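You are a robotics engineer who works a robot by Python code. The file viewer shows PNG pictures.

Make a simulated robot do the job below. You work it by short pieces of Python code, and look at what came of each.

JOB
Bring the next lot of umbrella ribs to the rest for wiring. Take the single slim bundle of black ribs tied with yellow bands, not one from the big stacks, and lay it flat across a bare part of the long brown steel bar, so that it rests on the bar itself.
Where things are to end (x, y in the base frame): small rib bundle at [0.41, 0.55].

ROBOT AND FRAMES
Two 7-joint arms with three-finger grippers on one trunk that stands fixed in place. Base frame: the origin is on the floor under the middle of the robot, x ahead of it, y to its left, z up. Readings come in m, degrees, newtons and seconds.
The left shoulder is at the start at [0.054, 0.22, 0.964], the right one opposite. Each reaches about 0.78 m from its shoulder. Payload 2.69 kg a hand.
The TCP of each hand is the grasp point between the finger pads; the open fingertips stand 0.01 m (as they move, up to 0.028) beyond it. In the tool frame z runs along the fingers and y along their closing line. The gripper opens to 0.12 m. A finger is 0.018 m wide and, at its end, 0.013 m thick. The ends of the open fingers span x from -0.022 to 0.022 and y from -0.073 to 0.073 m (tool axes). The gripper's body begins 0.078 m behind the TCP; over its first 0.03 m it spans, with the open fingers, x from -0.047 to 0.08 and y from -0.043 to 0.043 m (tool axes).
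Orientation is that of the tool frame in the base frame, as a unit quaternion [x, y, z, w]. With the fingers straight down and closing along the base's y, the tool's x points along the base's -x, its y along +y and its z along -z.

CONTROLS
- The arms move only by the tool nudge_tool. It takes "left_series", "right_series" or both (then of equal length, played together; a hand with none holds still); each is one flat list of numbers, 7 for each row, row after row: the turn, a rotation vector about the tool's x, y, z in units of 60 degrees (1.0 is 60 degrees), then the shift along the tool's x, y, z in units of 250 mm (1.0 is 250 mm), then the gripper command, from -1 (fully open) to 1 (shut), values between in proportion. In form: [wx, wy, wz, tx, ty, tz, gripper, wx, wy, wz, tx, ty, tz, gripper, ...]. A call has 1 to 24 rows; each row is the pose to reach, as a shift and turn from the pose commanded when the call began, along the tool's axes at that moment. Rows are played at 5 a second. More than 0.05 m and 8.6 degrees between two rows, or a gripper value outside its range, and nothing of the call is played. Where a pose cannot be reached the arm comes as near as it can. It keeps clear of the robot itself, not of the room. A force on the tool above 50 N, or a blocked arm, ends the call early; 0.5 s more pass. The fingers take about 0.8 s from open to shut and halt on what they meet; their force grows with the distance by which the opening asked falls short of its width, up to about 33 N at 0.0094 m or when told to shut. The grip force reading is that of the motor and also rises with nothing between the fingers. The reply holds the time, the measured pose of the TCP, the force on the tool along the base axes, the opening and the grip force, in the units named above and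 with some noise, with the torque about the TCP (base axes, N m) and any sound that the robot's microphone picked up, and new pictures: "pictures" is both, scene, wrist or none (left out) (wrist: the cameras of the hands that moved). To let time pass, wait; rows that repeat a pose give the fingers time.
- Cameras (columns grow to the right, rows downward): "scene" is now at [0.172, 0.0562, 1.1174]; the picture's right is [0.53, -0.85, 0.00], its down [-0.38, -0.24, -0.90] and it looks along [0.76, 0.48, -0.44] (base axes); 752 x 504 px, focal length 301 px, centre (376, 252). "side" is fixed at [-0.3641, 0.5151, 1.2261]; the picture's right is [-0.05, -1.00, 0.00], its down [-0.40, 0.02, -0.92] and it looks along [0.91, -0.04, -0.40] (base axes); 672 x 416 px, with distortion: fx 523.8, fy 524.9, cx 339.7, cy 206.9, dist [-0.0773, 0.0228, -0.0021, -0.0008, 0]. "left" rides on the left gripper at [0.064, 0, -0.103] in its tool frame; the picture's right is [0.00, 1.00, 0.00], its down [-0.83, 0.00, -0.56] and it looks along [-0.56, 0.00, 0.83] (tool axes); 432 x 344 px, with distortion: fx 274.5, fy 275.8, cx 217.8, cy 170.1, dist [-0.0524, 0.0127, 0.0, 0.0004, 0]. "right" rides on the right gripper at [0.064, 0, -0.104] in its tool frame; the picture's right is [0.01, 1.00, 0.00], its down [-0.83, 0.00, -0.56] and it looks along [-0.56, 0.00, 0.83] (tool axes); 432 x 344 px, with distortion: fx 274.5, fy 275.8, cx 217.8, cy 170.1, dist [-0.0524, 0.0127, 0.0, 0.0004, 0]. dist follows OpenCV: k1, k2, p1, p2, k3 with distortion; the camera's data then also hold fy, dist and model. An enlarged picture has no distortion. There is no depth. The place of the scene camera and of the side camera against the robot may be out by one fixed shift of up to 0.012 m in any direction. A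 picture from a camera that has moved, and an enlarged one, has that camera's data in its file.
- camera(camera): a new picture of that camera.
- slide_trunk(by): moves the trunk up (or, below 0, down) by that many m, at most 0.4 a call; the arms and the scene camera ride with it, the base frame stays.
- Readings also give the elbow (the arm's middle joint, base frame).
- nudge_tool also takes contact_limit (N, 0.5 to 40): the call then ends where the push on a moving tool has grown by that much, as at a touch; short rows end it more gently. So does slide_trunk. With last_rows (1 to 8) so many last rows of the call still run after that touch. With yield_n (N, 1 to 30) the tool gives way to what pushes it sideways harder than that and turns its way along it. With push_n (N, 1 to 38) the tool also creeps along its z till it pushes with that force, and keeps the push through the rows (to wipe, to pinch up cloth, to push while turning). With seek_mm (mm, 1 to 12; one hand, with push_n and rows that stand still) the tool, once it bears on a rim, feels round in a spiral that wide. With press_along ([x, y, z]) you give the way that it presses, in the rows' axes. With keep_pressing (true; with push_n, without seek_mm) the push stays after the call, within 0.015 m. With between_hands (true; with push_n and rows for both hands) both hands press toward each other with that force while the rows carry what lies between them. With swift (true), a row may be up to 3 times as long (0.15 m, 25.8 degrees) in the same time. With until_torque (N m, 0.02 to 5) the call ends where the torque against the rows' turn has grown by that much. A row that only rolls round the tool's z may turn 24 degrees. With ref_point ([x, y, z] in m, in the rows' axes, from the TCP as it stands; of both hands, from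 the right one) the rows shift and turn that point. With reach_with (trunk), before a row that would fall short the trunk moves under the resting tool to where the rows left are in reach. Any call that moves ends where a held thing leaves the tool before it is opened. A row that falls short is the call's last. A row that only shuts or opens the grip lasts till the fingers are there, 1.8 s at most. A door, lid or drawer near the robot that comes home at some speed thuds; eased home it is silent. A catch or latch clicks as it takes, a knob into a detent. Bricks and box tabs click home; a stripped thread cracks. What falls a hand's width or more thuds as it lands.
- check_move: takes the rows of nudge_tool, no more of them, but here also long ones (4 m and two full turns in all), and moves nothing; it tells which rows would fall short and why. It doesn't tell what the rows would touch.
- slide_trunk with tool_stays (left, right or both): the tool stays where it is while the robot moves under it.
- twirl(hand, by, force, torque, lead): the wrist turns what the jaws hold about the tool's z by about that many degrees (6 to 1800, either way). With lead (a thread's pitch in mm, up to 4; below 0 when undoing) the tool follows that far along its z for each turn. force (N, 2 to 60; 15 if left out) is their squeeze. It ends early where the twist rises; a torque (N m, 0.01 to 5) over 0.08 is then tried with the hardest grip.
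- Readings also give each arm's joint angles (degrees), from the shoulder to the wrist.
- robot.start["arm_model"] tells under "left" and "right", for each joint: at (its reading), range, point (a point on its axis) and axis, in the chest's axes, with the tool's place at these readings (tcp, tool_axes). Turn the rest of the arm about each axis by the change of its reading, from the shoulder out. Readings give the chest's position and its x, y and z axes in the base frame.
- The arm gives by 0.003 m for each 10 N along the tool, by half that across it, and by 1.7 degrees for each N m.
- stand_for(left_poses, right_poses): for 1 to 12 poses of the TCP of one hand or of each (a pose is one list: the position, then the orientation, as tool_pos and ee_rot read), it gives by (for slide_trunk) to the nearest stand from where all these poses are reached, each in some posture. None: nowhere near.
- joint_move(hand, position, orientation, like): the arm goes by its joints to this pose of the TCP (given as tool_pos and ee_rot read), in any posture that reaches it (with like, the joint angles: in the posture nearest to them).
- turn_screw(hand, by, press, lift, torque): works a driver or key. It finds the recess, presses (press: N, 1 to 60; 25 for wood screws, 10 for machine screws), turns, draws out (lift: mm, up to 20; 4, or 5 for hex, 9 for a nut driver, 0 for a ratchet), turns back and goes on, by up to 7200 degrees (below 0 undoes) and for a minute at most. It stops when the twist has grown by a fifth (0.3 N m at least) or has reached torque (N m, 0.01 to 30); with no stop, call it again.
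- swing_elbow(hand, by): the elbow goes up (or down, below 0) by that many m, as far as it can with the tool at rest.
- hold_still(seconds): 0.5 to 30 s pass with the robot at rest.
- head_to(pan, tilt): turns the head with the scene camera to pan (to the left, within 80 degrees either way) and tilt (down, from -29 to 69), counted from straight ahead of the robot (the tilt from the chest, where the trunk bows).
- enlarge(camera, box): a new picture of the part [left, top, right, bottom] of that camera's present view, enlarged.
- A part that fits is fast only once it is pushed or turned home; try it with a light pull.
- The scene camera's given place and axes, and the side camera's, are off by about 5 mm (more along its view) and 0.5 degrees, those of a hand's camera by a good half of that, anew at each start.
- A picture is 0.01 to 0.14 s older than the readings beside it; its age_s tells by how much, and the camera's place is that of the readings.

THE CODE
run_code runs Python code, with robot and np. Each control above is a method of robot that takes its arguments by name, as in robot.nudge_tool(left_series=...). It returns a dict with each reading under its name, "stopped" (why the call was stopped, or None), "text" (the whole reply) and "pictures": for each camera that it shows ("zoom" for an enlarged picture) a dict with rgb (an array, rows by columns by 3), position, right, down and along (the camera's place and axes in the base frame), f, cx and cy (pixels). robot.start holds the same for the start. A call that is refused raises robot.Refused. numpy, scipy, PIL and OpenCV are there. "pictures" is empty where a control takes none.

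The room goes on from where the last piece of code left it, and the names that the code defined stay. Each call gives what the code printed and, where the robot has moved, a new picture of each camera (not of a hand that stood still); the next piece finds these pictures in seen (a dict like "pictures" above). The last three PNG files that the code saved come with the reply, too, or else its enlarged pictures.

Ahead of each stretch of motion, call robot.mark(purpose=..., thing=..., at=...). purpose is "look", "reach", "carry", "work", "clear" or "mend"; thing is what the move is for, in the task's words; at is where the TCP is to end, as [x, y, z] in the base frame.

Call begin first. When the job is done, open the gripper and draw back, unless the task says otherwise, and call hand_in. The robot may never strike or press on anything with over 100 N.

Request:
begin()

```text
The code runs in /workdir/runs/start0.
time_s: 0.0
left_tool_pos: [0.399, 0.4185, 0.8957]
left_ee_rot: [0.001, 1.0, 0.001, 0.0]
left_force: [0.6, -0.4, 0.1]
left_ft_torque: [-0.01, -0.01, 0.02]
left_gripper_width: 0.1199
left_grasp_force: 0.1
left_joint angles: [169.6, -7.1, -52.6, 93.5, 35.5, -70.0, -57.7]
left_elbow: [0.2474, 0.209, 1.1846]
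right_tool_pos: [0.4058, 0.0043, 0.9844]
right_ee_rot: [0.0, 1.0, 0.0, 0.0]
right_force: [0.5, -0.4, -0.6]
right_ft_torque: [0.01, 0.01, -0.01]
right_gripper_width: 0.1201
right_grasp_force: 0.0
right_joint angles: [156.9, 7.3, 82.2, 73.9, 128.3, 98.7, -113.2]
right_elbow: [0.2806, -0.233, 1.1466]
trunk travel left (down, up): [-0.336, 0.102]
chest position: [0.0356, 0.0, 0.9732]
chest axes: [[0.8883, 0.0004, -0.4592], [-0.0004, 1.0, 0.0], [0.4592, 0.0002, 0.8883]]
head pan, tilt: [32.1, 26.3]
at 0 s; pictures: scene, right, left, side
```

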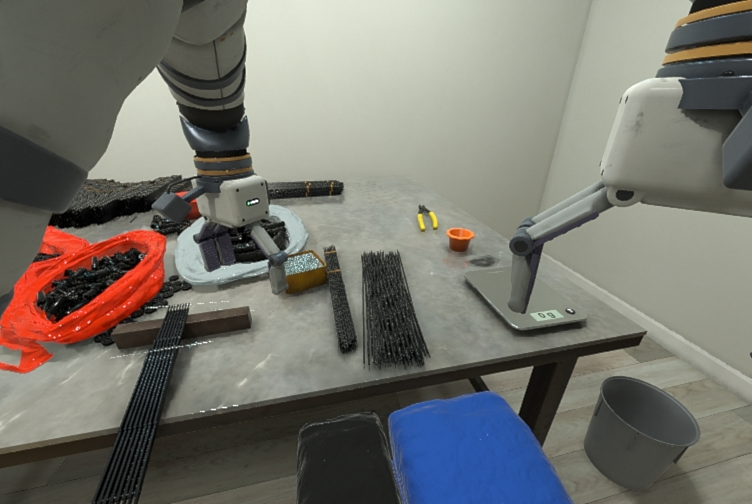

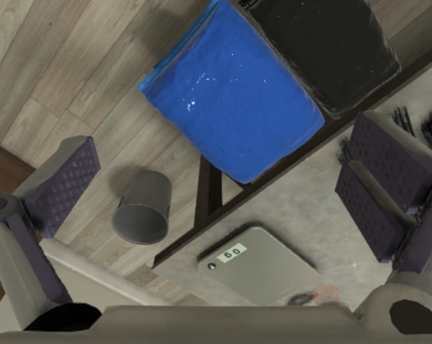

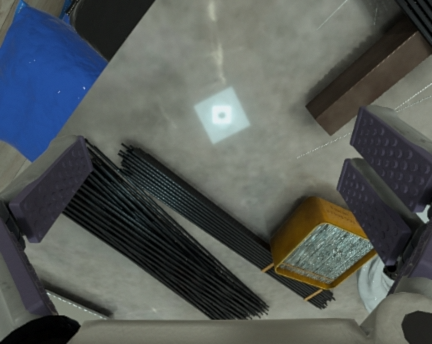

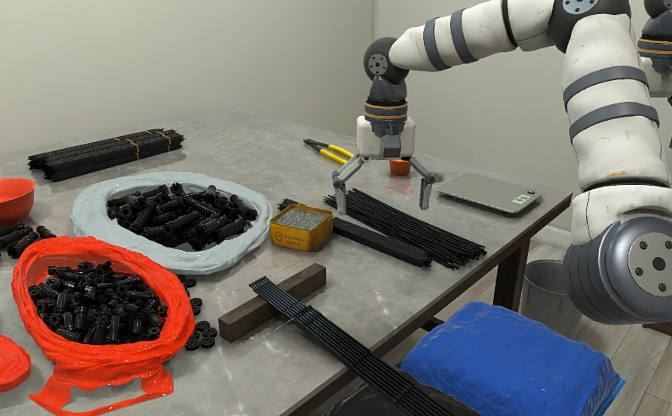

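```python
from PIL import Image
import cv2
print(robot.start.keys())
for k,v in robot.start['pictures'].items():
    print(k,{a:b for a,b in v.items() if a!='rgb'})
print(robot.start['arm_model'])
z1=robot.enlarge(camera='scene',box=[270,220,450,380])['pictures']['zoom']
z2=robot.enlarge(camera='scene',box=[90,260,290,420])['pictures']['zoom']
z3=robot.enlarge(camera='side',box=[260,170,500,300])['pictures']['zoom']
for z in (z1,z2,z3): print({a:b for a,b in z.items() if a!='rgb'}, z['rgb'].shape)
```

```text
dict_keys(['stopped', 'text', 'time_s', 'left_tool_pos', 'left_ee_rot', 'left_force', 'left_ft_torque', 'left_gripper_width', 'left_grasp_force', 'left_joint angles', 'left_elbow', 'right_tool_pos', 'right_ee_rot', 'right_force', 'right_ft_torque', 'right_gripper_width', 'right_grasp_force', 'right_joint angles', 'right_elbow', 'trunk travel left (down, up)', 'chest position', 'chest axes', 'head pan, tilt', 'pictures', 'arm_model'])
scene {'position': array([0.172 , 0.0562, 1.1174]), 'right': array([ 0.5315, -0.8471,  0.    ]), 'down': array([-0.3752, -0.2354, -0.8966]), 'along': array([ 0.7595,  0.4765, -0.4429]), 'f': 301.3, 'cx': 376.0, 'cy': 252.0, 'age_s': 0.081}
right {'position': array([0.3423, 0.003 , 1.0882]), 'right': array([-0.0059,  1.    ,  0.0017]), 'down': array([0.8311, 0.0039, 0.5561]), 'along': array([ 0.5561,  0.0046, -0.8311]), 'f': 274.5, 'cx': 217.8, 'cy': 170.1, 'fy': 275.8, 'dist': array([-0.0524,  0.0127,  0.    ,  0.0004,  0.    ]), 'model': 'radial', 'age_s': 0.082}
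left {'position': array([0.334 , 0.4179, 0.9979]), 'right': array([0.0045, 1.    , 0.001 ]), 'down': array([ 0.8316, -0.0042,  0.5554]), 'along': array([ 0.5554, -0.0017, -0.8316]), 'f': 274.5, 'cx': 217.8, 'cy': 170.1, 'fy': 275.8, 'dist': array([-0.0524,  0.0127,  0.    ,  0.0004,  0.    ]), 'model': 'radial', 'age_s': 0.095}
side {'position': array([-0.3641,  0.5151,  1.2261]), 'right': array([-0.0453, -0.999 ,  0.    ]), 'down': array([-0.4015,  0.0182, -0.9157]), 'along': array([ 0.9147, -0.0415, -0.4019]), 'f': 523.8, 'cx': 339.7, 'cy': 206.9, 'fy': 524.9, 'dist': array([-0.0773,  0.0228, -0.0021, -0.0008,  0.    ]), 'model': 'radial', 'age_s': 0.107}
{'left': {'at': [169.6, -7.09, -52.6, 93.51, 35.49, -70.02, -57.69], 'range': [[-66.0, 170.0], [-23.0, 147.0], [-147.0, 147.0], [2.0, 144.0], [-164.0, 164.0], [-115.0, 115.0], [-172.0, 172.0]], 'point': [[0.02, 0.1542, 0.0], [0.02, 0.2202, 0.0], [0.0357, 0.2094, 0.0853], [0.0896, 0.2066, 0.2838], [0.1476, 0.2728, 0.3051], [0.2578, 0.418, 0.2918], [0.2831, 0.418, 0.2429]], 'axis': [[0.0, -1.0, 0.0], [-0.9836, 0.0, 0.1806], [-0.1792, 0.1235, -0.976], [-0.7678, 0.6027, 0.2172], [-0.603, -0.7944, 0.073], [0.7509, -0.5342, 0.3883], [-0.4593, 0.0001, 0.8883]], 'slides': [False, False, False, False, False, False, False], 'tcp': [0.359, 0.418, 0.096], 'tool_axes': [[-0.8883, -0.0004, -0.4593], [-0.0003, 1.0, -0.0003], [0.4593, -0.0001, -0.8883]]}, 'right': {'at': [156.86, 7.34, 82.22, 73.87, 128.28, 98.74, -113.21], 'range': [[-66.0, 170.0], [-23.0, 147.0], [-147.0, 147.0], [2.0, 144.0], [-164.0, 164.0], [-115.0, 115.0], [-172.0, 172.0]], 'point': [[0.02, -0.1542, 0.0], [0.02, -0.2202, 0.0], [0.0541, -0.2314, 0.0797], [0.1384, -0.2296, 0.2674], [0.1714, -0.1627, 0.3187], [0.2218, 0.0034, 0.3761], [0.2471, 0.0034, 0.3273]], 'axis':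 [[0.0, -1.0, 0.0], [0.9195, 0.0, -0.393], [0.3898, -0.1278, 0.912], [-0.9043, 0.1343, 0.4053], [0.2757, 0.9085, 0.314], [-0.8161, 0.3938, -0.4229], [0.4601, 0.0, -0.8879]], 'slides': [False, False, False, False, False, False, False], 'tcp': [0.3232, 0.0034, 0.1804], 'tool_axes': [[-0.8879, -0.0003, -0.4601], [-0.0003, 1.0, -0.0001], [0.4601, 0.0, -0.8879]]}}
{'position': array([0.172 , 0.0562, 1.1174]), 'right': array([ 0.5315, -0.8471,  0.    ]), 'down': array([-0.3752, -0.2354, -0.8966]), 'along': array([ 0.7595,  0.4765, -0.4429]), 'f': 949.2, 'cx': 426.4, 'cy': 100.8, 'age_s': 0.081} (504, 752, 3)
{'position': array([0.172 , 0.0562, 1.1174]), 'right': array([ 0.5315, -0.8471,  0.    ]), 'down': array([-0.3752, -0.2354, -0.8966]), 'along': array([ 0.7595,  0.4765, -0.4429]), 'f': 949.2, 'cx': 961.9, 'cy': -25.2, 'age_s': 0.081} (504, 752, 3)
{'position': array([-0.3641,  0.5151,  1.2261]), 'right': array([-0.0453, -0.999 ,  0.    ]), 'down': array([-0.4015,  0.0182, -0.9157]), 'along': array([ 0.9147, -0.0415, -0.4019]), 'f': 1453.5, 'cx': 222.0, 'cy': 128.7, 'age_s': 0.107} (416, 672, 3)
at 0 s; pictures: 002_zoom.png, 003_zoom.png, 004_zoom.png
```

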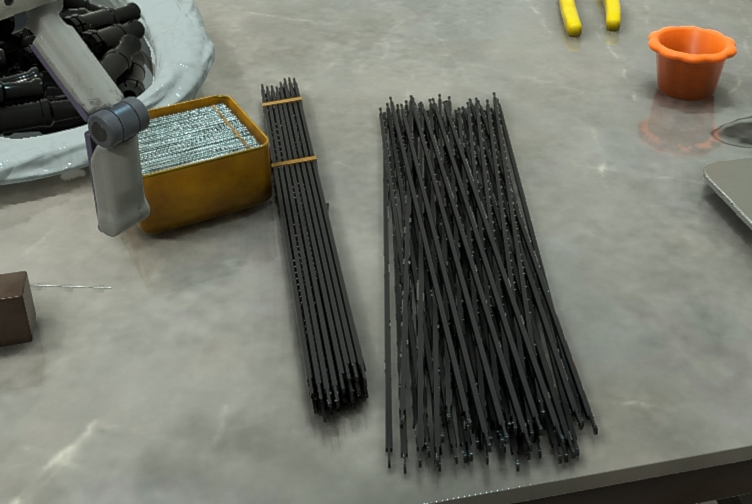

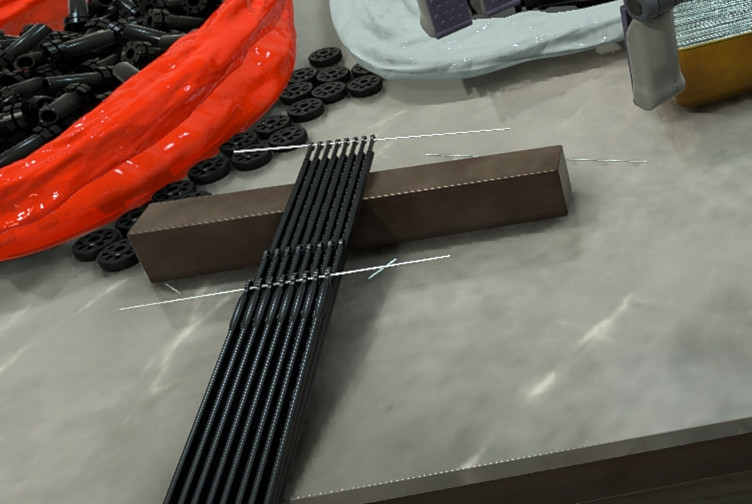

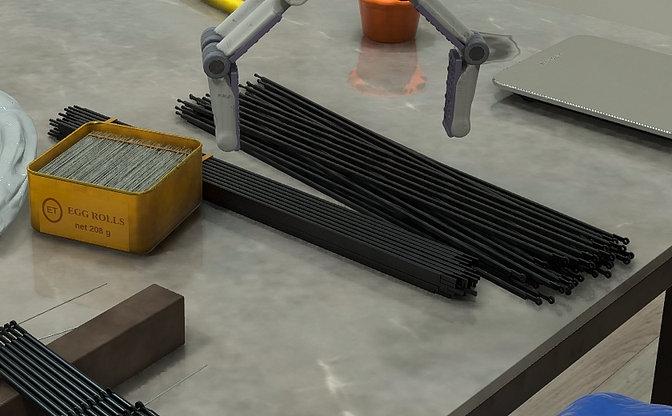

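```python
z4=robot.enlarge(camera='side',box=[200,240,380,360])['pictures']['zoom']
z5=robot.enlarge(camera='left',box=[250,0,432,170])['pictures']['zoom']
z6=robot.enlarge(camera='left',box=[90,120,380,344])['pictures']['zoom']
for z in (z4,z5,z6): print({a:b for a,b in z.items() if a!='rgb'}, z['rgb'].shape)
```

```text
{'position': array([-0.3641,  0.5151,  1.2261]), 'right': array([-0.0453, -0.999 ,  0.    ]), 'down': array([-0.4015,  0.0182, -0.9157]), 'along': array([ 0.9147, -0.0415, -0.4019]), 'f': 1789.0, 'cx': 508.1, 'cy': -113.1, 'age_s': 0.107} (416, 672, 3)
{'position': array([0.334 , 0.4179, 0.9979]), 'right': array([0.0045, 1.    , 0.001 ]), 'down': array([ 0.8316, -0.0042,  0.5554]), 'along': array([ 0.5554, -0.0017, -0.8316]), 'f': 533.6, 'cx': -14.6, 'cy': 343.1, 'age_s': 0.095} (343, 432, 3)
{'position': array([0.334 , 0.4179, 0.9979]), 'right': array([0.0045, 1.    , 0.001 ]), 'down': array([ 0.8316, -0.0042,  0.5554]), 'along': array([ 0.5554, -0.0017, -0.8316]), 'f': 396.0, 'cx': 189.9, 'cy': 79.8, 'age_s': 0.095} (343, 432, 3)
at 0 s; pictures: 005_zoom.png, 006_zoom.png, 007_zoom.png
```

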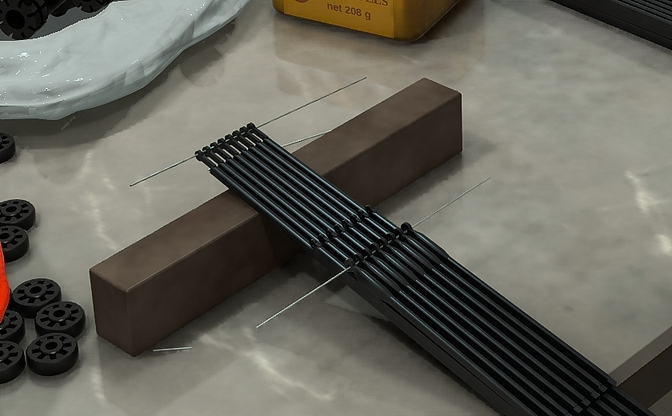

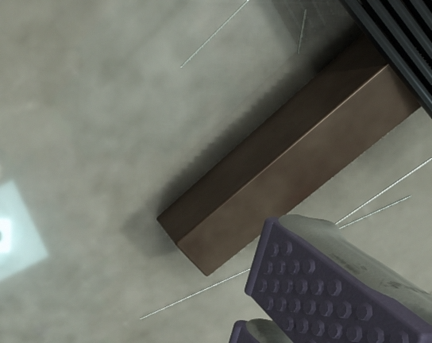

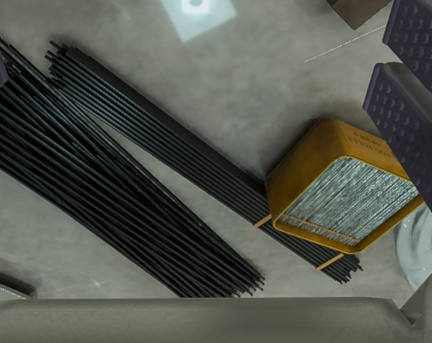

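```python
def ray(c,u,v):
    if 'dist' in c and c.get('dist') is not None:
        K=np.array([[c['f'],0,c['cx']],[0,c.get('fy',c['f']),c['cy']],[0,0,1]])
        p=cv2.undistortPoints(np.array([[[u,v]]],float),K,np.array(c['dist'],float))[0,0]
    else:
        p=((u-c['cx'])/c['f'],(v-c['cy'])/c['f'])
    d=c['right']*p[0]+c['down']*p[1]+c['along']
    return np.array(c['position']),d/np.linalg.norm(d)
def tri(obs):
    A=np.zeros((3,3));b=np.zeros(3);R=[]
    for c,u,v in obs:
        o,d=ray(c,u,v);M=np.eye(3)-np.outer(d,d);A+=M;b+=M@o;R.append((o,M))
    p=np.linalg.solve(A,b)
    return p.round(4),[round(float(np.linalg.norm(M@(p-o))),4) for o,M in R]
def onz(c,u,v,z):
    o,d=ray(c,u,v);return (o+d*(z-o[2])/d[2]).round(4)
def proj(c,p):
    q=np.array(p)-c['position'];x,y,w=q@c['right'],q@c['down'],q@c['along']
    if c.get('dist') is not None:
        K=np.array([[c['f'],0,c['cx']],[0,c.get('fy',c['f']),c['cy']],[0,0,1]])
        return cv2.projectPoints(np.array([[x,y,w]]),np.zeros(3),np.zeros(3),K,np.array(c['dist'],float))[0][0,0]
    return np.array([c['cx']+c['f']*x/w,c['cy']+c['f']*y/w])
print('TFR',tri([(z2,561,146),(z4,424,78),(z5,206,276)]))
print('TNR',tri([(z2,559,173),(z4,461,95),(z5,177,245)]))
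print('BNR',tri([(z2,567,214),(z4,462,152),(z5,157,218)]))
print('TFL',tri([(z2,148,203),(z4,90,269)]))
print('TNL',tri([(z2,128,235),(z4,127,293)]))
print('BNL',tri([(z2,152,282),(z4,133,357)]))
print('wire1 R',tri([(z2,510,129),(z4,366,78)]))
print('wire1 L',tri([(z2,233,152),(z4,130,185)]))
print('wire2 R',tri([(z2,450,256),(z4,490,179),(z5,181,68)]))
print('wire2 L',tri([(z2,120,309),(z4,257,326)]))
print('rib tips R',tri([(z2,373,137),(z4,252,125)]))
print('rib tips L',tri([(z2,310,145),(z4,198,155)]))
print('loose wire R',tri([(z2,646,162),(z5,140,319)]))
print('band1 R',tri([(z1,316,158),(z3,212,156),(z6,253,227)]))
print('band2 R',tri([(z1,302,99),(z3,116,118),(z6,317,270)]))
print('band2 L',tri([(z1,263,104),(z6,343,255)]))
print('near end',tri([(z1,338,396),(z3,470,275),(z6,55,62)]))
print('far end',tri([(z1,279,85),(z3,60,115),(z6,352,273)]))
```

```text
TFR (array([0.4498, 0.5237, 0.7615]), [0.0021, 0.0018, 0.0032])
TNR (array([0.4341, 0.5057, 0.7595]), [0.0028, 0.0026, 0.0042])
BNR (array([0.433 , 0.5056, 0.7271]), [0.0018, 0.0029, 0.0035])
TFL (array([0.2853, 0.6669, 0.7654]), [0.0012, 0.0012])
TNL (array([0.2689, 0.6486, 0.7638]), [0.0008, 0.0008])
BNL (array([0.2691, 0.6489, 0.7299]), [0.0006, 0.0006])
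wire1 R (array([0.4341, 0.5515, 0.7707]), [0.0003, 0.0003])
wire1 L (array([0.3272, 0.6545, 0.7797]), [0.0006, 0.0006])
wire2 R (array([0.3583, 0.4939, 0.7582]), [0.0028, 0.0031, 0.004])
wire2 L (array([0.2448, 0.5916, 0.7624]), [0.0002, 0.0002])
rib tips R (array([0.3802, 0.6044, 0.7773]), [0.0004, 0.0004])
rib tips L (array([0.3557, 0.6275, 0.7771]), [0.0009, 0.0009])
loose wire R (array([0.4989, 0.5109, 0.7222]), [0.002, 0.002])
band1 R (array([0.6797, 0.4779, 0.7453]), [0.0013, 0.0025, 0.0035])
band2 R (array([0.7568, 0.5551, 0.7458]), [0.0022, 0.0021, 0.004])
band2 L (array([0.7423, 0.5872, 0.7378]), [0.0015, 0.0015])
near end (array([0.4884, 0.3112, 0.7378]), [0.0034, 0.0036, 0.0037])
far end (array([0.7805, 0.6029, 0.7377]), [0.0022, 0.0017, 0.003])
at 0 s; pictures: none, as the robot has not moved
```

```python
def projN(c,P):
    q=P-c['position'];Q=np.stack([q@c['right'],q@c['down'],q@c['along']],-1)
    x=Q[...,0]/Q[...,2];y=Q[...,1]/Q[...,2]
    if c.get('dist') is not None:
        k1,k2,p1,p2,k3=c['dist'];r2=x*x+y*y;f=1+k1*r2+k2*r2**2+k3*r2**3
        x,y=x*f+2*p1*x*y+p2*(r2+2*x*x),y*f+p1*(r2+2*y*y)+2*p2*x*y
    return c['cx']+c['f']*x,c['cy']+c.get('fy',c['f'])*y
def ortho(c,z,xr=(0.15,0.9),yr=(0.15,0.9),res=0.00085,grid=0.05):
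    xs=np.arange(xr[1],xr[0],-res);ys=np.arange(yr[1],yr[0],-res)
    X,Y=np.meshgrid(xs,ys,indexing='ij');P=np.stack([X,Y,np.full_like(X,z)],-1)
    u,v=projN(c,P)
    im=cv2.remap(np.ascontiguousarray(c['rgb']),u.astype(np.float32),v.astype(np.float32),cv2.INTER_CUBIC)
    im=(255*(im/255.)**0.75).astype(np.uint8)
    for x in np.arange(np.ceil(xr[0]/grid)*grid,xr[1],grid):
        r=int(round((xr[1]-x)/res));cv2.putText(im,'%.2f'%x,(0,r),0,0.4,(255,255,0),1)
        for y in np.arange(np.ceil(yr[0]/grid)*grid,yr[1],grid):
            cc=int(round((yr[1]-y)/res));cv2.circle(im,(cc,r),1,(0,255,0),-1)
    for y in np.arange(np.ceil(yr[0]/grid)*grid,yr[1],grid):
        cc=int(round((yr[1]-y)/res));cv2.putText(im,'%.2f'%y,(cc-14,12),0,0.4,(0,255,255),1)
    return im
P0=robot.start['pictures']
zs=robot.enlarge(camera='scene',box=[90,180,450,420])['pictures']['zoom']
zd=robot.enlarge(camera='side',box=[60,140,500,412])['pictures']['zoom']
Image.fromarray(ortho(zs,0.728)).save('o1.png')
Image.fromarray(ortho(zd,0.728)).save('o2.png')
Image.fromarray(ortho(P0['left'],0.728)).save('o3.png')
```

```text
at 0 s; pictures: o1.png, o2.png, o3.png
```

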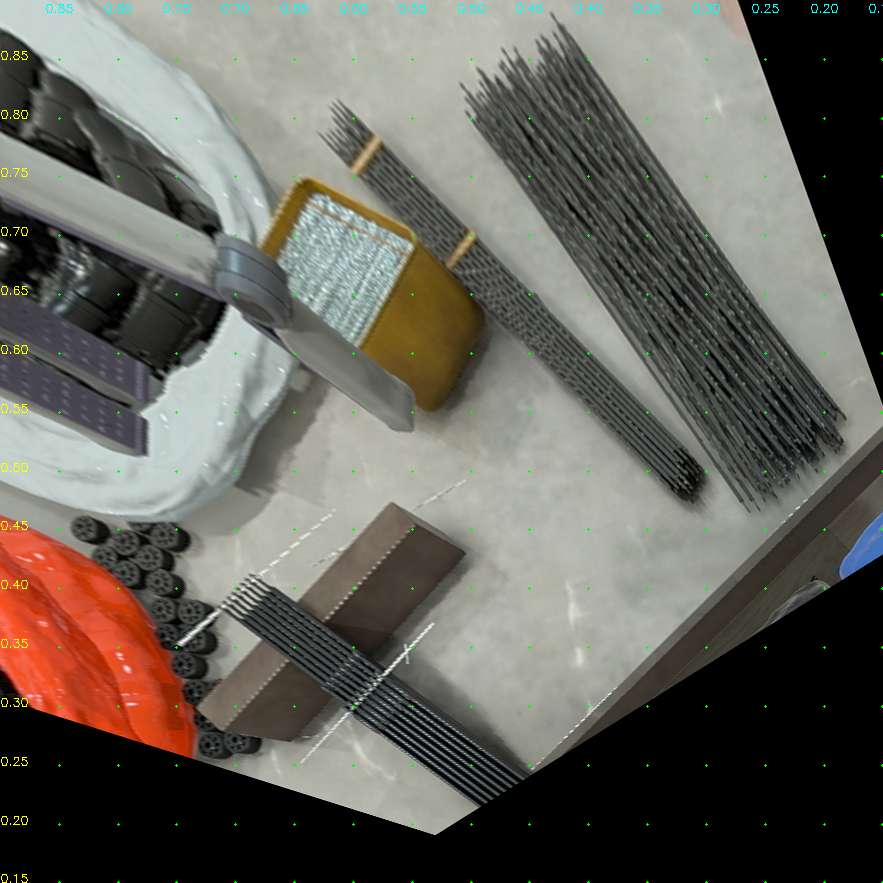

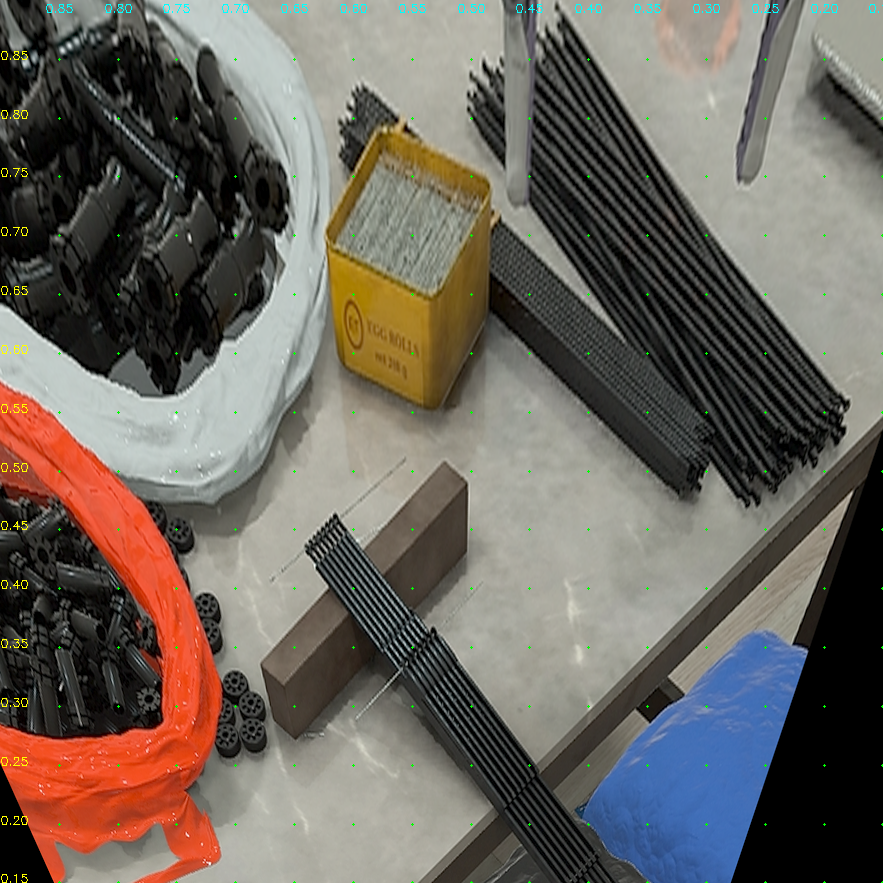

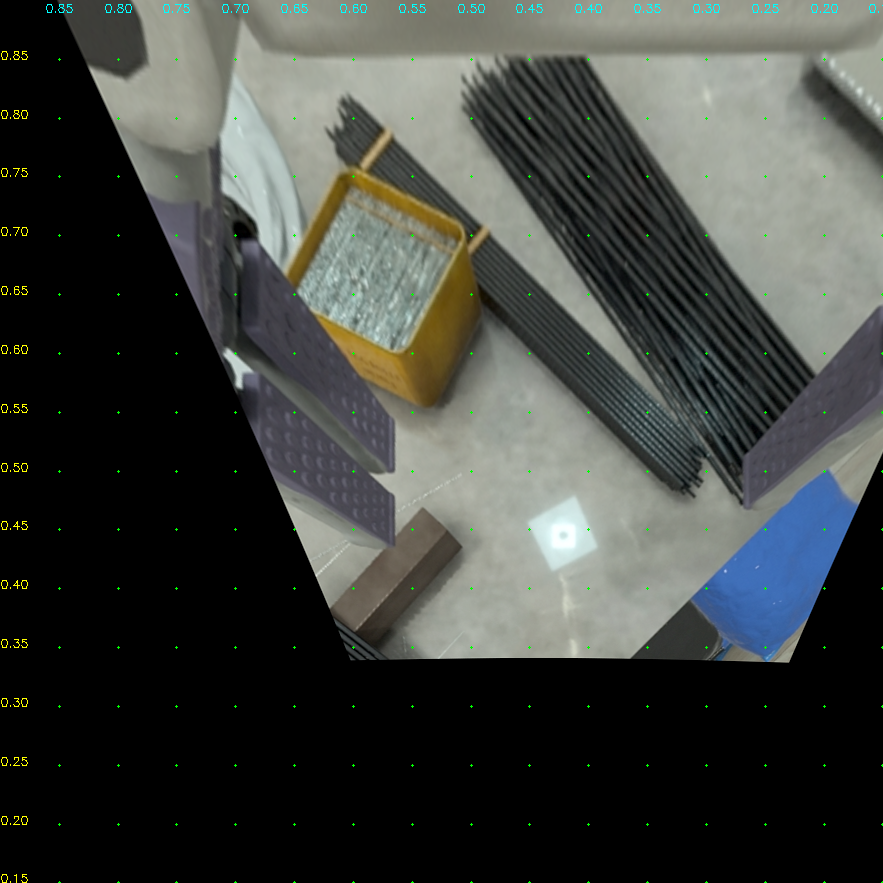

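```python
z7=robot.enlarge(camera='scene',box=[170,215,340,325])['pictures']['zoom']
z8=robot.enlarge(camera='side',box=[150,175,345,295])['pictures']['zoom']
z9=robot.enlarge(camera='left',box=[240,180,400,320])['pictures']['zoom']
```

```text
at 0 s; pictures: 010_zoom.png, 011_zoom.png, 012_zoom.png
```

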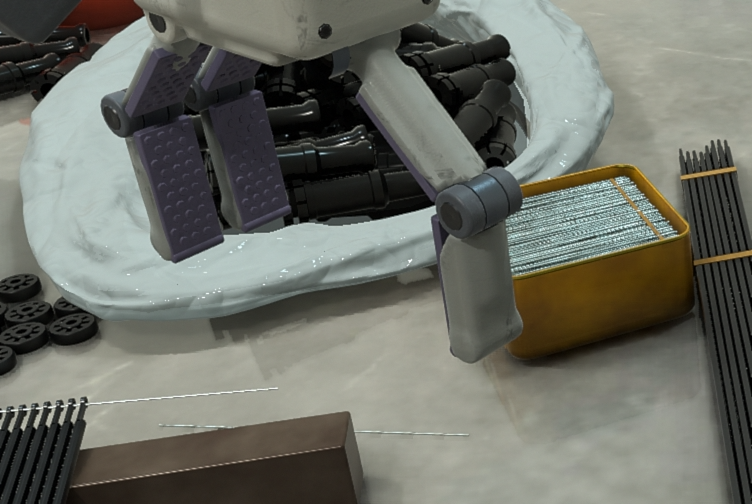

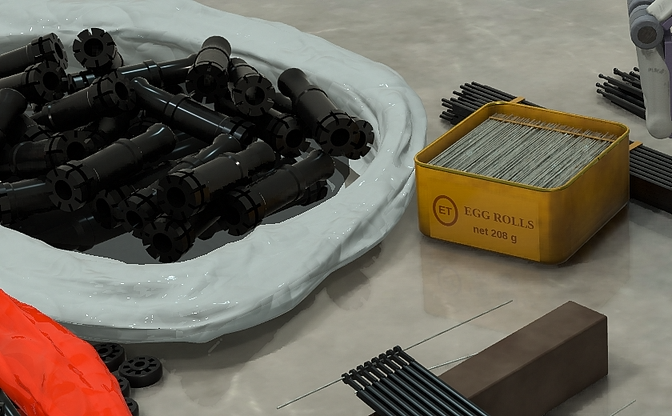

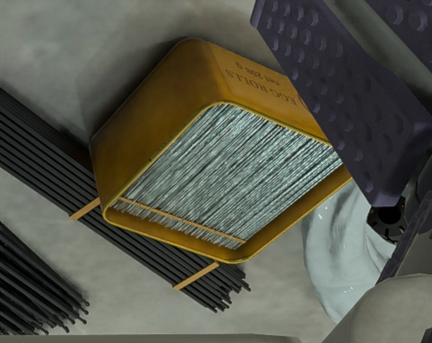

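```python
print('A',tri([(z7,686,231),(z8,627,127),(z9,105,214)]))
print('B',tri([(z7,627,166),(z8,492,102),(z9,238,263)]))
print('C',tri([(z8,553,190),(z9,219,102)]))
print('wire1R',tri([(z7,277,388),(z8,512,301)]))
# rim silhouettes
s_in=[(228,234),(270,224),(330,223),(380,217),(432,205)]
d_in=[(130,263),(180,261),(225,244),(260,226),(300,212),(335,193)]
s_out=[(100,318),(200,318),(260,306),(330,290),(400,274),(435,266)]
d_out=[(200,342),(250,328),(300,303),(330,272),(380,245),(410,205)]
for z in (0.735,0.745,0.755,0.765,0.775):
    print(z)
    print(' s_in',[tuple(onz(z7,u,v,z)[:2].round(3).tolist()) for u,v in s_in])
    print(' d_in',[tuple(onz(z8,u,v,z)[:2].round(3).tolist()) for u,v in d_in])
    print(' s_out',[tuple(onz(z7,u,v,z)[:2].round(3).tolist()) for u,v in s_out])
    print(' d_out',[tuple(onz(z8,u,v,z)[:2].round(3).tolist()) for u,v in d_out])
ims=[ortho(c,0.747,xr=(0.45,0.82),yr=(0.27,0.64),res=0.0006) for c in (z1,z3,z6)]
for i,im in enumerate(ims): Image.fromarray(im).save(f'o{i+1}.png')
```

```text
A (array([0.6344, 0.4884, 0.7768]), [0.0012, 0.0022, 0.0032])
B (array([0.6791, 0.5714, 0.7761]), [0.0017, 0.0009, 0.0025])
C (array([0.5492, 0.5325, 0.7784]), [0.0022, 0.0022])
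wire1R (array([0.4344, 0.5515, 0.7708]), [0.0005, 0.0005])
0.735
 s_in [(0.543, 0.767), (0.564, 0.757), (0.584, 0.727), (0.605, 0.708), (0.632, 0.694)]
 d_in [(0.55, 0.774), (0.551, 0.746), (0.571, 0.724), (0.593, 0.707), (0.61, 0.686), (0.636, 0.668)]
 s_out [(0.451, 0.739), (0.48, 0.694), (0.504, 0.678), (0.534, 0.661), (0.566, 0.642), (0.583, 0.633)]
 d_out [(0.46, 0.718), (0.474, 0.694), (0.499, 0.671), (0.534, 0.658), (0.565, 0.633), (0.617, 0.62)]
0.745
 s_in [(0.533, 0.748), (0.554, 0.738), (0.573, 0.71), (0.593, 0.691), (0.62, 0.677)]
 d_in [(0.531, 0.769), (0.532, 0.741), (0.552, 0.72), (0.573, 0.703), (0.59, 0.682), (0.615, 0.664)]
 s_out [(0.444, 0.722), (0.472, 0.678), (0.495, 0.662), (0.525, 0.645), (0.556, 0.627), (0.572, 0.618)]
 d_out [(0.444, 0.714), (0.456, 0.69), (0.482, 0.667), (0.516, 0.656), (0.546, 0.631), (0.597, 0.618)]
0.755
 s_in [(0.524, 0.73), (0.543, 0.72), (0.562, 0.692), (0.582, 0.674), (0.608, 0.661)]
 d_in [(0.513, 0.764), (0.514, 0.737), (0.533, 0.715), (0.554, 0.699), (0.571, 0.679), (0.595, 0.661)]
 s_out [(0.437, 0.704), (0.463, 0.661), (0.486, 0.646), (0.515, 0.629), (0.546, 0.612), (0.561, 0.602)]
 d_out [(0.427, 0.71), (0.44, 0.686), (0.464, 0.664), (0.497, 0.652), (0.528, 0.628), (0.577, 0.616)]
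0.765
 s_in [(0.514, 0.711), (0.533, 0.702), (0.551, 0.675), (0.571, 0.657), (0.596, 0.644)]
 d_in [(0.494, 0.758), (0.495, 0.732), (0.514, 0.711), (0.534, 0.695), (0.551, 0.675), (0.574, 0.658)]
 s_out [(0.429, 0.686), (0.455, 0.644), (0.478, 0.63), (0.506, 0.613), (0.535, 0.596), (0.55, 0.587)]
 d_out [(0.41, 0.705), (0.422, 0.683), (0.447, 0.661), (0.479, 0.65), (0.509, 0.626), (0.557, 0.613)]
0.775
 s_in [(0.504, 0.692), (0.523, 0.683), (0.541, 0.657), (0.56, 0.64), (0.584, 0.627)]
 d_in [(0.475, 0.753), (0.476, 0.727), (0.495, 0.707), (0.515, 0.691), (0.531, 0.672), (0.554, 0.655)]
 s_out [(0.422, 0.668), (0.447, 0.628), (0.469, 0.613), (0.496, 0.597), (0.525, 0.581), (0.54, 0.572)]
 d_out [(0.393, 0.701), (0.405, 0.679), (0.429, 0.658), (0.461, 0.647), (0.49, 0.624), (0.537, 0.611)]
at 0 s; pictures: o1.png, o2.png, o3.png
```

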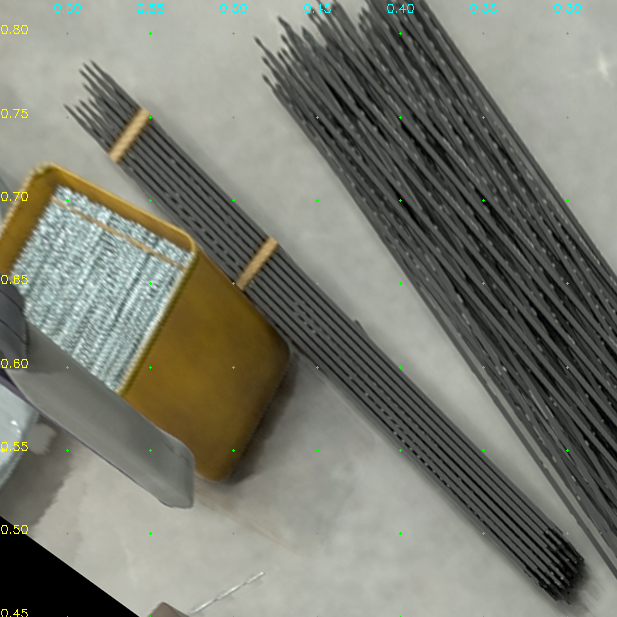

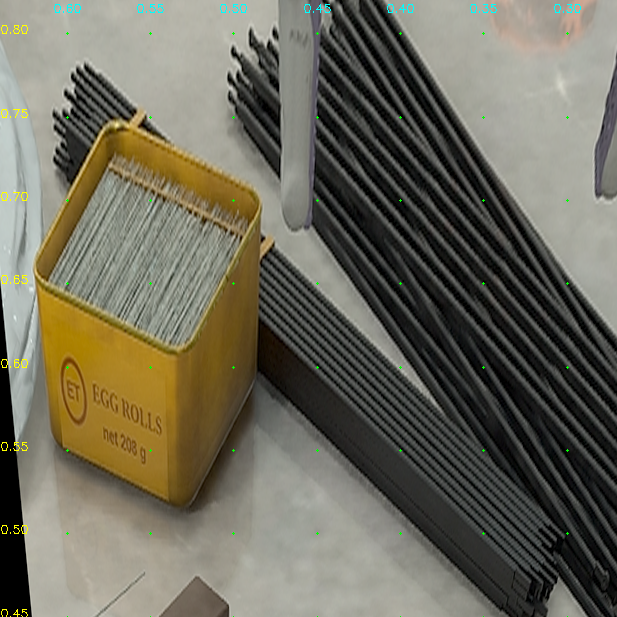

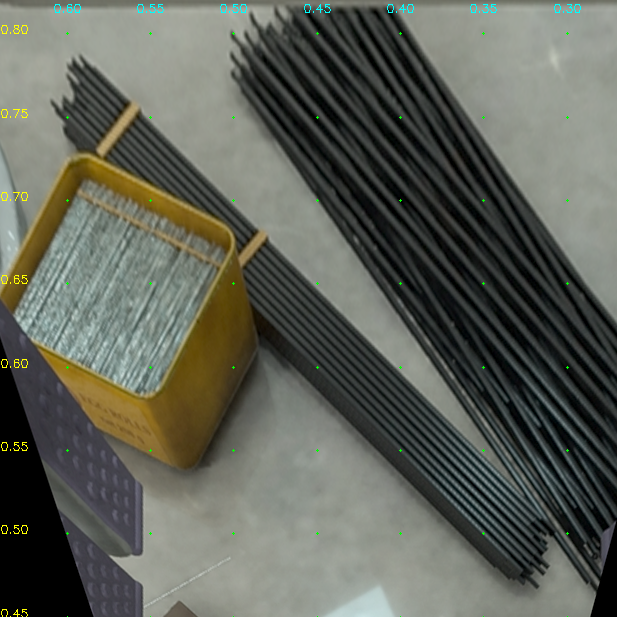

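```python
from scipy.spatial.transform import Rotation as Rot, Slerp
Rdown=Rot.from_quat([0,1,0,0])
def Ryaw(d): return Rot.from_euler('z',d,degrees=True)*Rdown
ang=45.3
a=np.array([np.cos(np.radians(ang)),np.sin(np.radians(ang)),0]);b=np.array([-a[1],a[0],0])
C=np.array([0.631,0.4605,0])
G=C-0.022*a
q=Ryaw(ang).as_quat().tolist()
poses=[[G[0],G[1],0.758]+q,[G[0],G[1],0.85]+q,[0.396,0.526,0.85]+q,[0.396,0.526,0.79]+q,[0.396,0.526,0.9]+q]
r=robot.stand_for(left_poses=poses);print(r['text'])
def rows(p0,R0,targets):
    out=[]
    for p,R,g in targets:
        out+=list((R0.inv()*R).as_rotvec(degrees=True)/60)+list(R0.inv().apply(np.array(p)-p0)/0.25)+[g]
    return [float(x) for x in out]
p0=np.array(robot.start['left_tool_pos']);R0=Rot.from_quat(robot.start['left_ee_rot'])
r=robot.check_move(left_series=rows(p0,R0,[(p[:3],Ryaw(ang),0) for p in [poses[1],poses[0],poses[1],poses[2],poses[3]]]));print(r['text'])
```

```text
by: None
left hand would fall short: row 1, 2, 3, 4 (row 1: the arm is stretched; short by 0.057 m and 12.0 degrees; another posture of the arm reaches the last pose; with reach_with the robot looks for a place from which the rows are in reach)
at 0 s; pictures: scene, side
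```

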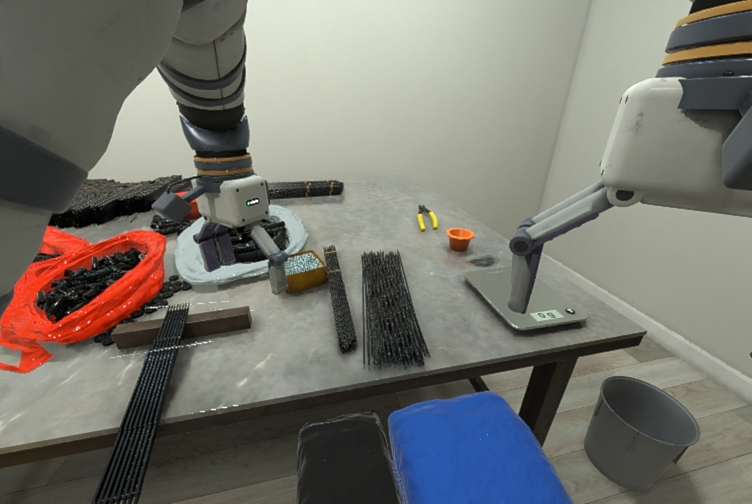

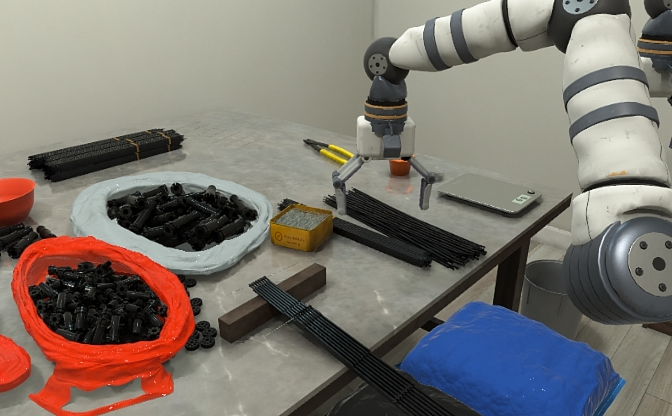

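```python
def Rt(yaw,tilt): return Rot.from_euler('z',yaw,degrees=True)*Rot.from_euler('y',-tilt,degrees=True)*Rdown
print(Rt(45,20).as_matrix().round(2))
for tilt in (0,10,15,20,25,30):
    q=Rt(ang,tilt).as_quat().tolist()
    ps=[[G[0],G[1],0.76],[G[0],G[1],0.83],[0.396,0.526,0.83],[0.396,0.526,0.795]]
    print(tilt,[robot.stand_for(left_poses=[p+q])['text'] for p in ps], 'all',robot.stand_for(left_poses=[p+q for p in ps])['text'])
    print('   ',robot.check_move(left_series=rows(p0,R0,[(p,Rt(ang,tilt),0) for p in [ps[1],ps[0],ps[1],ps[2],ps[3]]]))['text'])
```

```text
[[-0.66 -0.71  0.24]
 [-0.66  0.71  0.24]
 [-0.34 -0.   -0.94]]
0 ['by: None', 'by: None', 'by: 0.0', 'by: 0.0'] all by: None
    left hand would fall short: row 1, 2, 3, 4 (row 1: the arm is stretched; short by 0.054 m and 11.0 degrees; another posture of the arm reaches the last pose; with reach_with the robot looks for a place from which the rows are in reach)
10 ['by: None', 'by: None', 'by: 0.0', 'by: 0.0'] all by: None
    left hand would fall short: row 1, 2, 3 (row 1: the arm is stretched; short by 0.015 m and 3.0 degrees; another posture of the arm reaches the last pose; with reach_with the robot looks for a place from which the rows are in reach)
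15 ['by: None', 'by: None', 'by: 0.0', 'by: 0.0'] all by: None
    every row is in reach
20 ['by: -0.1', 'by: None', 'by: 0.0', 'by: 0.0'] all by: None
    every row is in reach
25 ['by: -0.1', 'by: 0.0', 'by: 0.0', 'by: 0.0'] all by: 0.0
    every row is in reach
30 ['by: -0.1', 'by: 0.0', 'by: 0.0', 'by: 0.0'] all by: 0.0
    every row is in reach
at 0 s; pictures: scene, side
```

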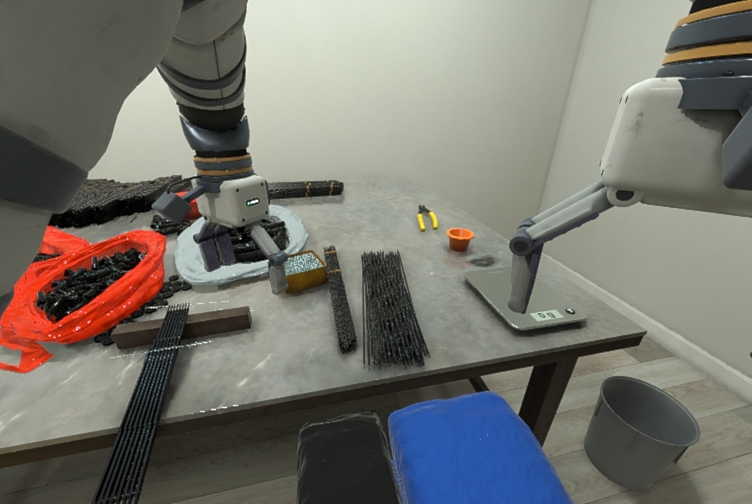

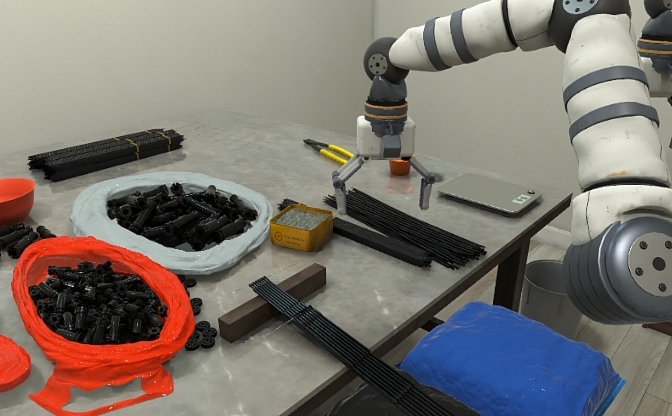

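```python
tilt=15
Rg=Rt(ang,tilt); zt=Rg.apply([0,0,1])
G=C-0.024*a; G[2]=0.762
pre=G-0.075*zt
cmd={'p':p0.copy(),'R':R0,'g':-1.0}
def gw(w): return 1-2*w/0.12
def ease(t): return t*t*(3-2*t)
def line(p1,R1,g1,n,smooth=True):
    sl=Slerp([0,1],Rot.concatenate([cmd['R'],R1]));T=[]
    for i in range(1,n+1):
        s=ease(i/n) if smooth else i/n
        T.append((cmd['p']+(np.array(p1)-cmd['p'])*s,sl(s),cmd['g']+(g1-cmd['g'])*s))
    return T
def play(T,**k):
    r=robot.nudge_tool(left_series=rows(cmd['p'],cmd['R'],T),**k)
    if r['stopped']:
        cmd.update(p=np.array(r['left_tool_pos']),R=Rot.from_quat(r['left_ee_rot']),g=T[-1][2])
    else:
        cmd.update(p=np.array(T[-1][0]),R=T[-1][1],g=T[-1][2])
    print(r['text']);return r
T=line(pre,Rg,gw(0.062),11)
ck=robot.check_move(left_series=rows(cmd['p'],cmd['R'],T+[(G,Rg,0)]))['text'];print(ck)
if 'every row' in ck:
    robot.mark(purpose='reach',thing='slim bundle of black ribs tied with yellow bands',at=G.tolist())
    r=play(T)
```

```text
every row is in reach
time_s: 2.8
left_tool_pos: [0.601, 0.4311, 0.8311]
left_ee_rot: [-0.382, 0.915, 0.052, 0.121]
left_force: [-0.6, 1.4, -0.2]
left_ft_torque: [-0.01, 0.03, -0.01]
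left_gripper_width: 0.0632
left_grasp_force: 0.1
left_joint angles: [137.3, 0.1, -59.9, 43.8, 52.3, -70.5, 8.8]
left_elbow: [0.3305, 0.2445, 1.0522]
right_tool_pos: [0.4059, 0.0042, 0.9844]
right_ee_rot: [0.0, 1.0, 0.0, 0.0]
right_force: [-0.2, -0.1, -0.4]
right_ft_torque: [0.05, 0.01, -0.02]
right_gripper_width: 0.1201
right_grasp_force: 0.0
right_joint angles: [156.9, 7.3, 82.2, 73.8, 128.3, 98.8, -113.2]
right_elbow: [0.2822, -0.2306, 1.1467]
left joints allow a turn about the tool's z of: [190.0, -160.0]
trunk travel left (down, up): [-0.336, 0.102]
chest position: [0.0357, -0.0001, 0.9731]
chest axes: [[0.8882, 0.0001, -0.4594], [0.0, 1.0, 0.0001], [0.4594, -0.0001, 0.8882]]
head pan, tilt: [32.1, 26.3]
at 3 s; pictures: scene, left, side
```

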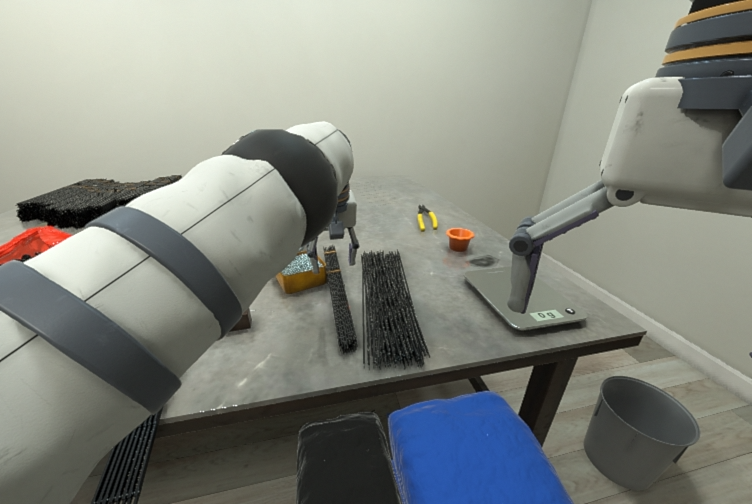

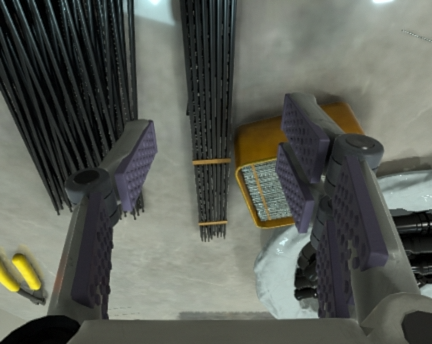

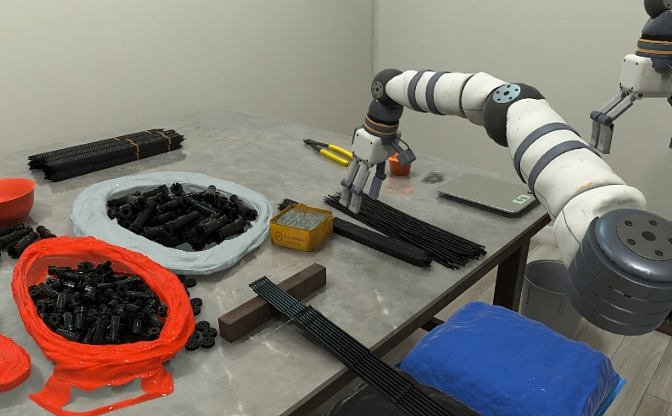

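```python
L1=seen['left'];print(cmd['p'],{k:v for k,v in L1.items() if k!='rgb'})
w1=robot.enlarge(camera='left',box=[150,100,330,250])['pictures']['zoom']
w2=robot.enlarge(camera='left',box=[120,0,330,170])['pictures']['zoom']
w3=robot.enlarge(camera='side',box=[265,150,445,270])['pictures']['zoom']
def sv(c,name,k=2,g=0.75):
    im=cv2.resize(c['rgb'],None,fx=k,fy=k,interpolation=cv2.INTER_CUBIC)
    Image.fromarray((255*(im/255.)**g).astype(np.uint8)).save(name)
sv(w1,'o1.png');sv(w2,'o2.png');sv(w3,'o3.png',1)
```

```text
[0.60046463 0.42964318 0.83444444] {'position': array([0.5379, 0.3663, 0.9158]), 'right': array([-0.7075,  0.7067,  0.0026]), 'down': array([0.4654, 0.4632, 0.7542]), 'along': array([ 0.5318,  0.5348, -0.6567]), 'f': 274.5, 'cx': 217.8, 'cy': 170.1, 'fy': 275.8, 'dist': array([-0.0524,  0.0127,  0.    ,  0.0004,  0.    ]), 'model': 'radial', 'age_s': 0.099}
at 3 s; pictures: o1.png, o2.png, o3.png
```

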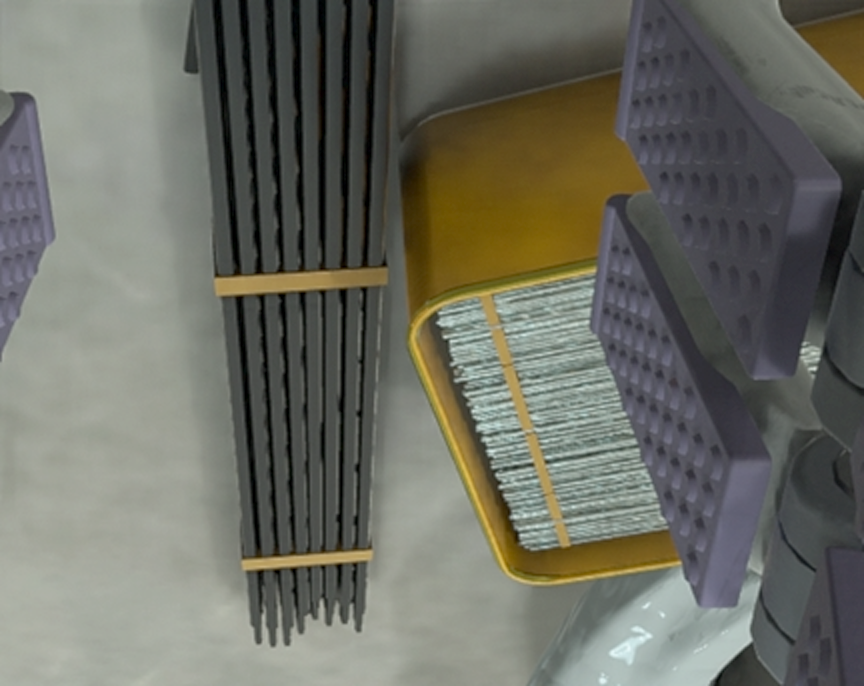

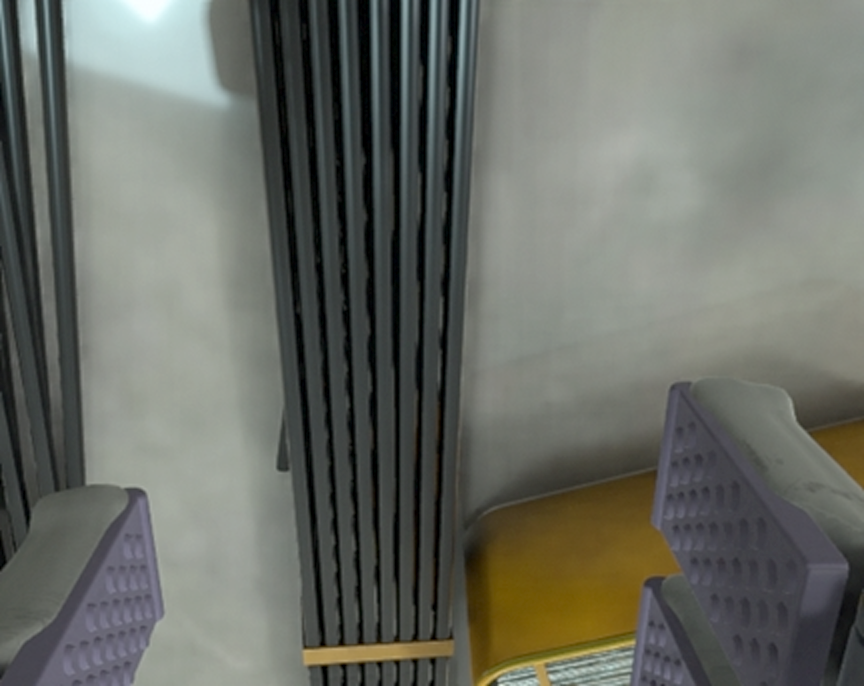

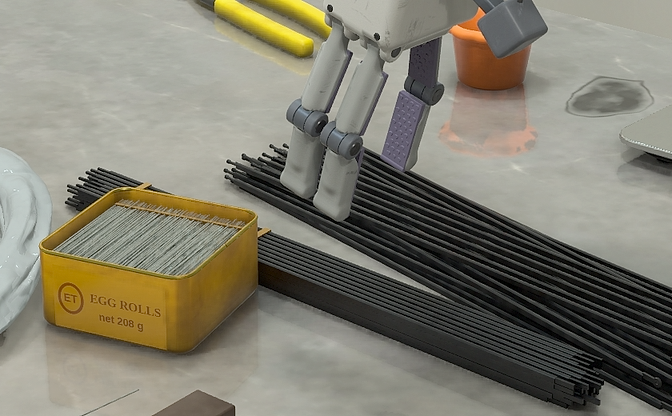

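```python
def ab(p): 
    d=np.array(p)-C; return round(float(d@a),4),round(float(d@b),4),round(float(p[2]),4)
for nm,obs in dict(b1R=[(w1,108,143.5),(z9,71.5,218)],b2R=[(w1,121,282.5),(z9,175.5,287.5)],b2L=[(w1,186,277.5),(z9,217,264)],A=[(w1,208,161),(z9,105,214)]).items():
    p,e=tri(obs);print(nm,p,e,ab(p))
p,e=tri([(L1,402,31),(z5,140,319)]);print('loose wire',p,e)
for z in (0.745,0.748):
    print(z,[ab(onz(w2,u/2,v/2,z)) for u,v in [(250,5),(479,5),(280,350),(463,350),(303,655),(453,648)]])
    print([ab(onz(w1,u/2,v/2,z)) for u,v in [(242,565),(372,555),(258,644),(360,630)]])
print('tin base',[ab(onz(w2,u/2,v/2,0.727)) for u,v in [(467,535),(490,510),(560,492),(655,468)]])
print('pile',[ab(onz(w2,u/2,v/2,0.73)) for u,v in [(63,5),(78,300),(85,480)]])
print('near end',[ab(onz(z6,u,v,z)) for u,v,z in [(51,41,0.73),(47,52,0.745),(48,80,0.745)]])
```

```text
b1R [0.6863 0.4828 0.7432] [0.0003, 0.0003] (0.0547, -0.0236, 0.7432)
b2R [0.7663 0.5621 0.7421] [0.0008, 0.0008] (0.1674, -0.0247, 0.7421)
b2L [0.7396 0.5855 0.7409] [0.0004, 0.0004] (0.1652, 0.0107, 0.7409)
A [0.6432 0.4937 0.7722] [0.0006, 0.0006] (0.0322, 0.0147, 0.7722)
loose wire [0.5009 0.5106 0.7227] [0.0001, 0.0001]
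0.745 [(-0.0809, -0.0211, 0.745), (-0.0808, 0.0108, 0.745), (-0.027, -0.0218, 0.745), (-0.0267, 0.0105, 0.745), (0.0525, -0.0236, 0.745), (0.0503, 0.0111, 0.745)]
[(0.1639, -0.0244, 0.745), (0.1589, 0.0104, 0.745), (0.21, -0.0223, 0.745), (0.2014, 0.0079, 0.745)]
0.748 [(-0.0819, -0.0208, 0.748), (-0.0817, 0.0106, 0.748), (-0.0288, -0.0215, 0.748), (-0.0287, 0.0103, 0.748), (0.0493, -0.0232, 0.748), (0.0472, 0.0109, 0.748)]
[(0.1587, -0.024, 0.748), (0.1539, 0.0103, 0.748), (0.204, -0.0219, 0.748), (0.1956, 0.0077, 0.748)]
tin base [(0.0318, 0.0143, 0.727), (0.0246, 0.0192, 0.727), (0.0196, 0.0343, 0.727), (0.0132, 0.0541, 0.727)]
pile [(-0.0766, -0.0513, 0.73), (-0.0284, -0.0602, 0.73), (0.0132, -0.0682, 0.73)]
near end [(-0.2144, 0.0048, 0.73), (-0.2128, 0.0049, 0.745), (-0.1985, -0.0156, 0.745)]
at 3 s; pictures: none, as the robot has not moved
```

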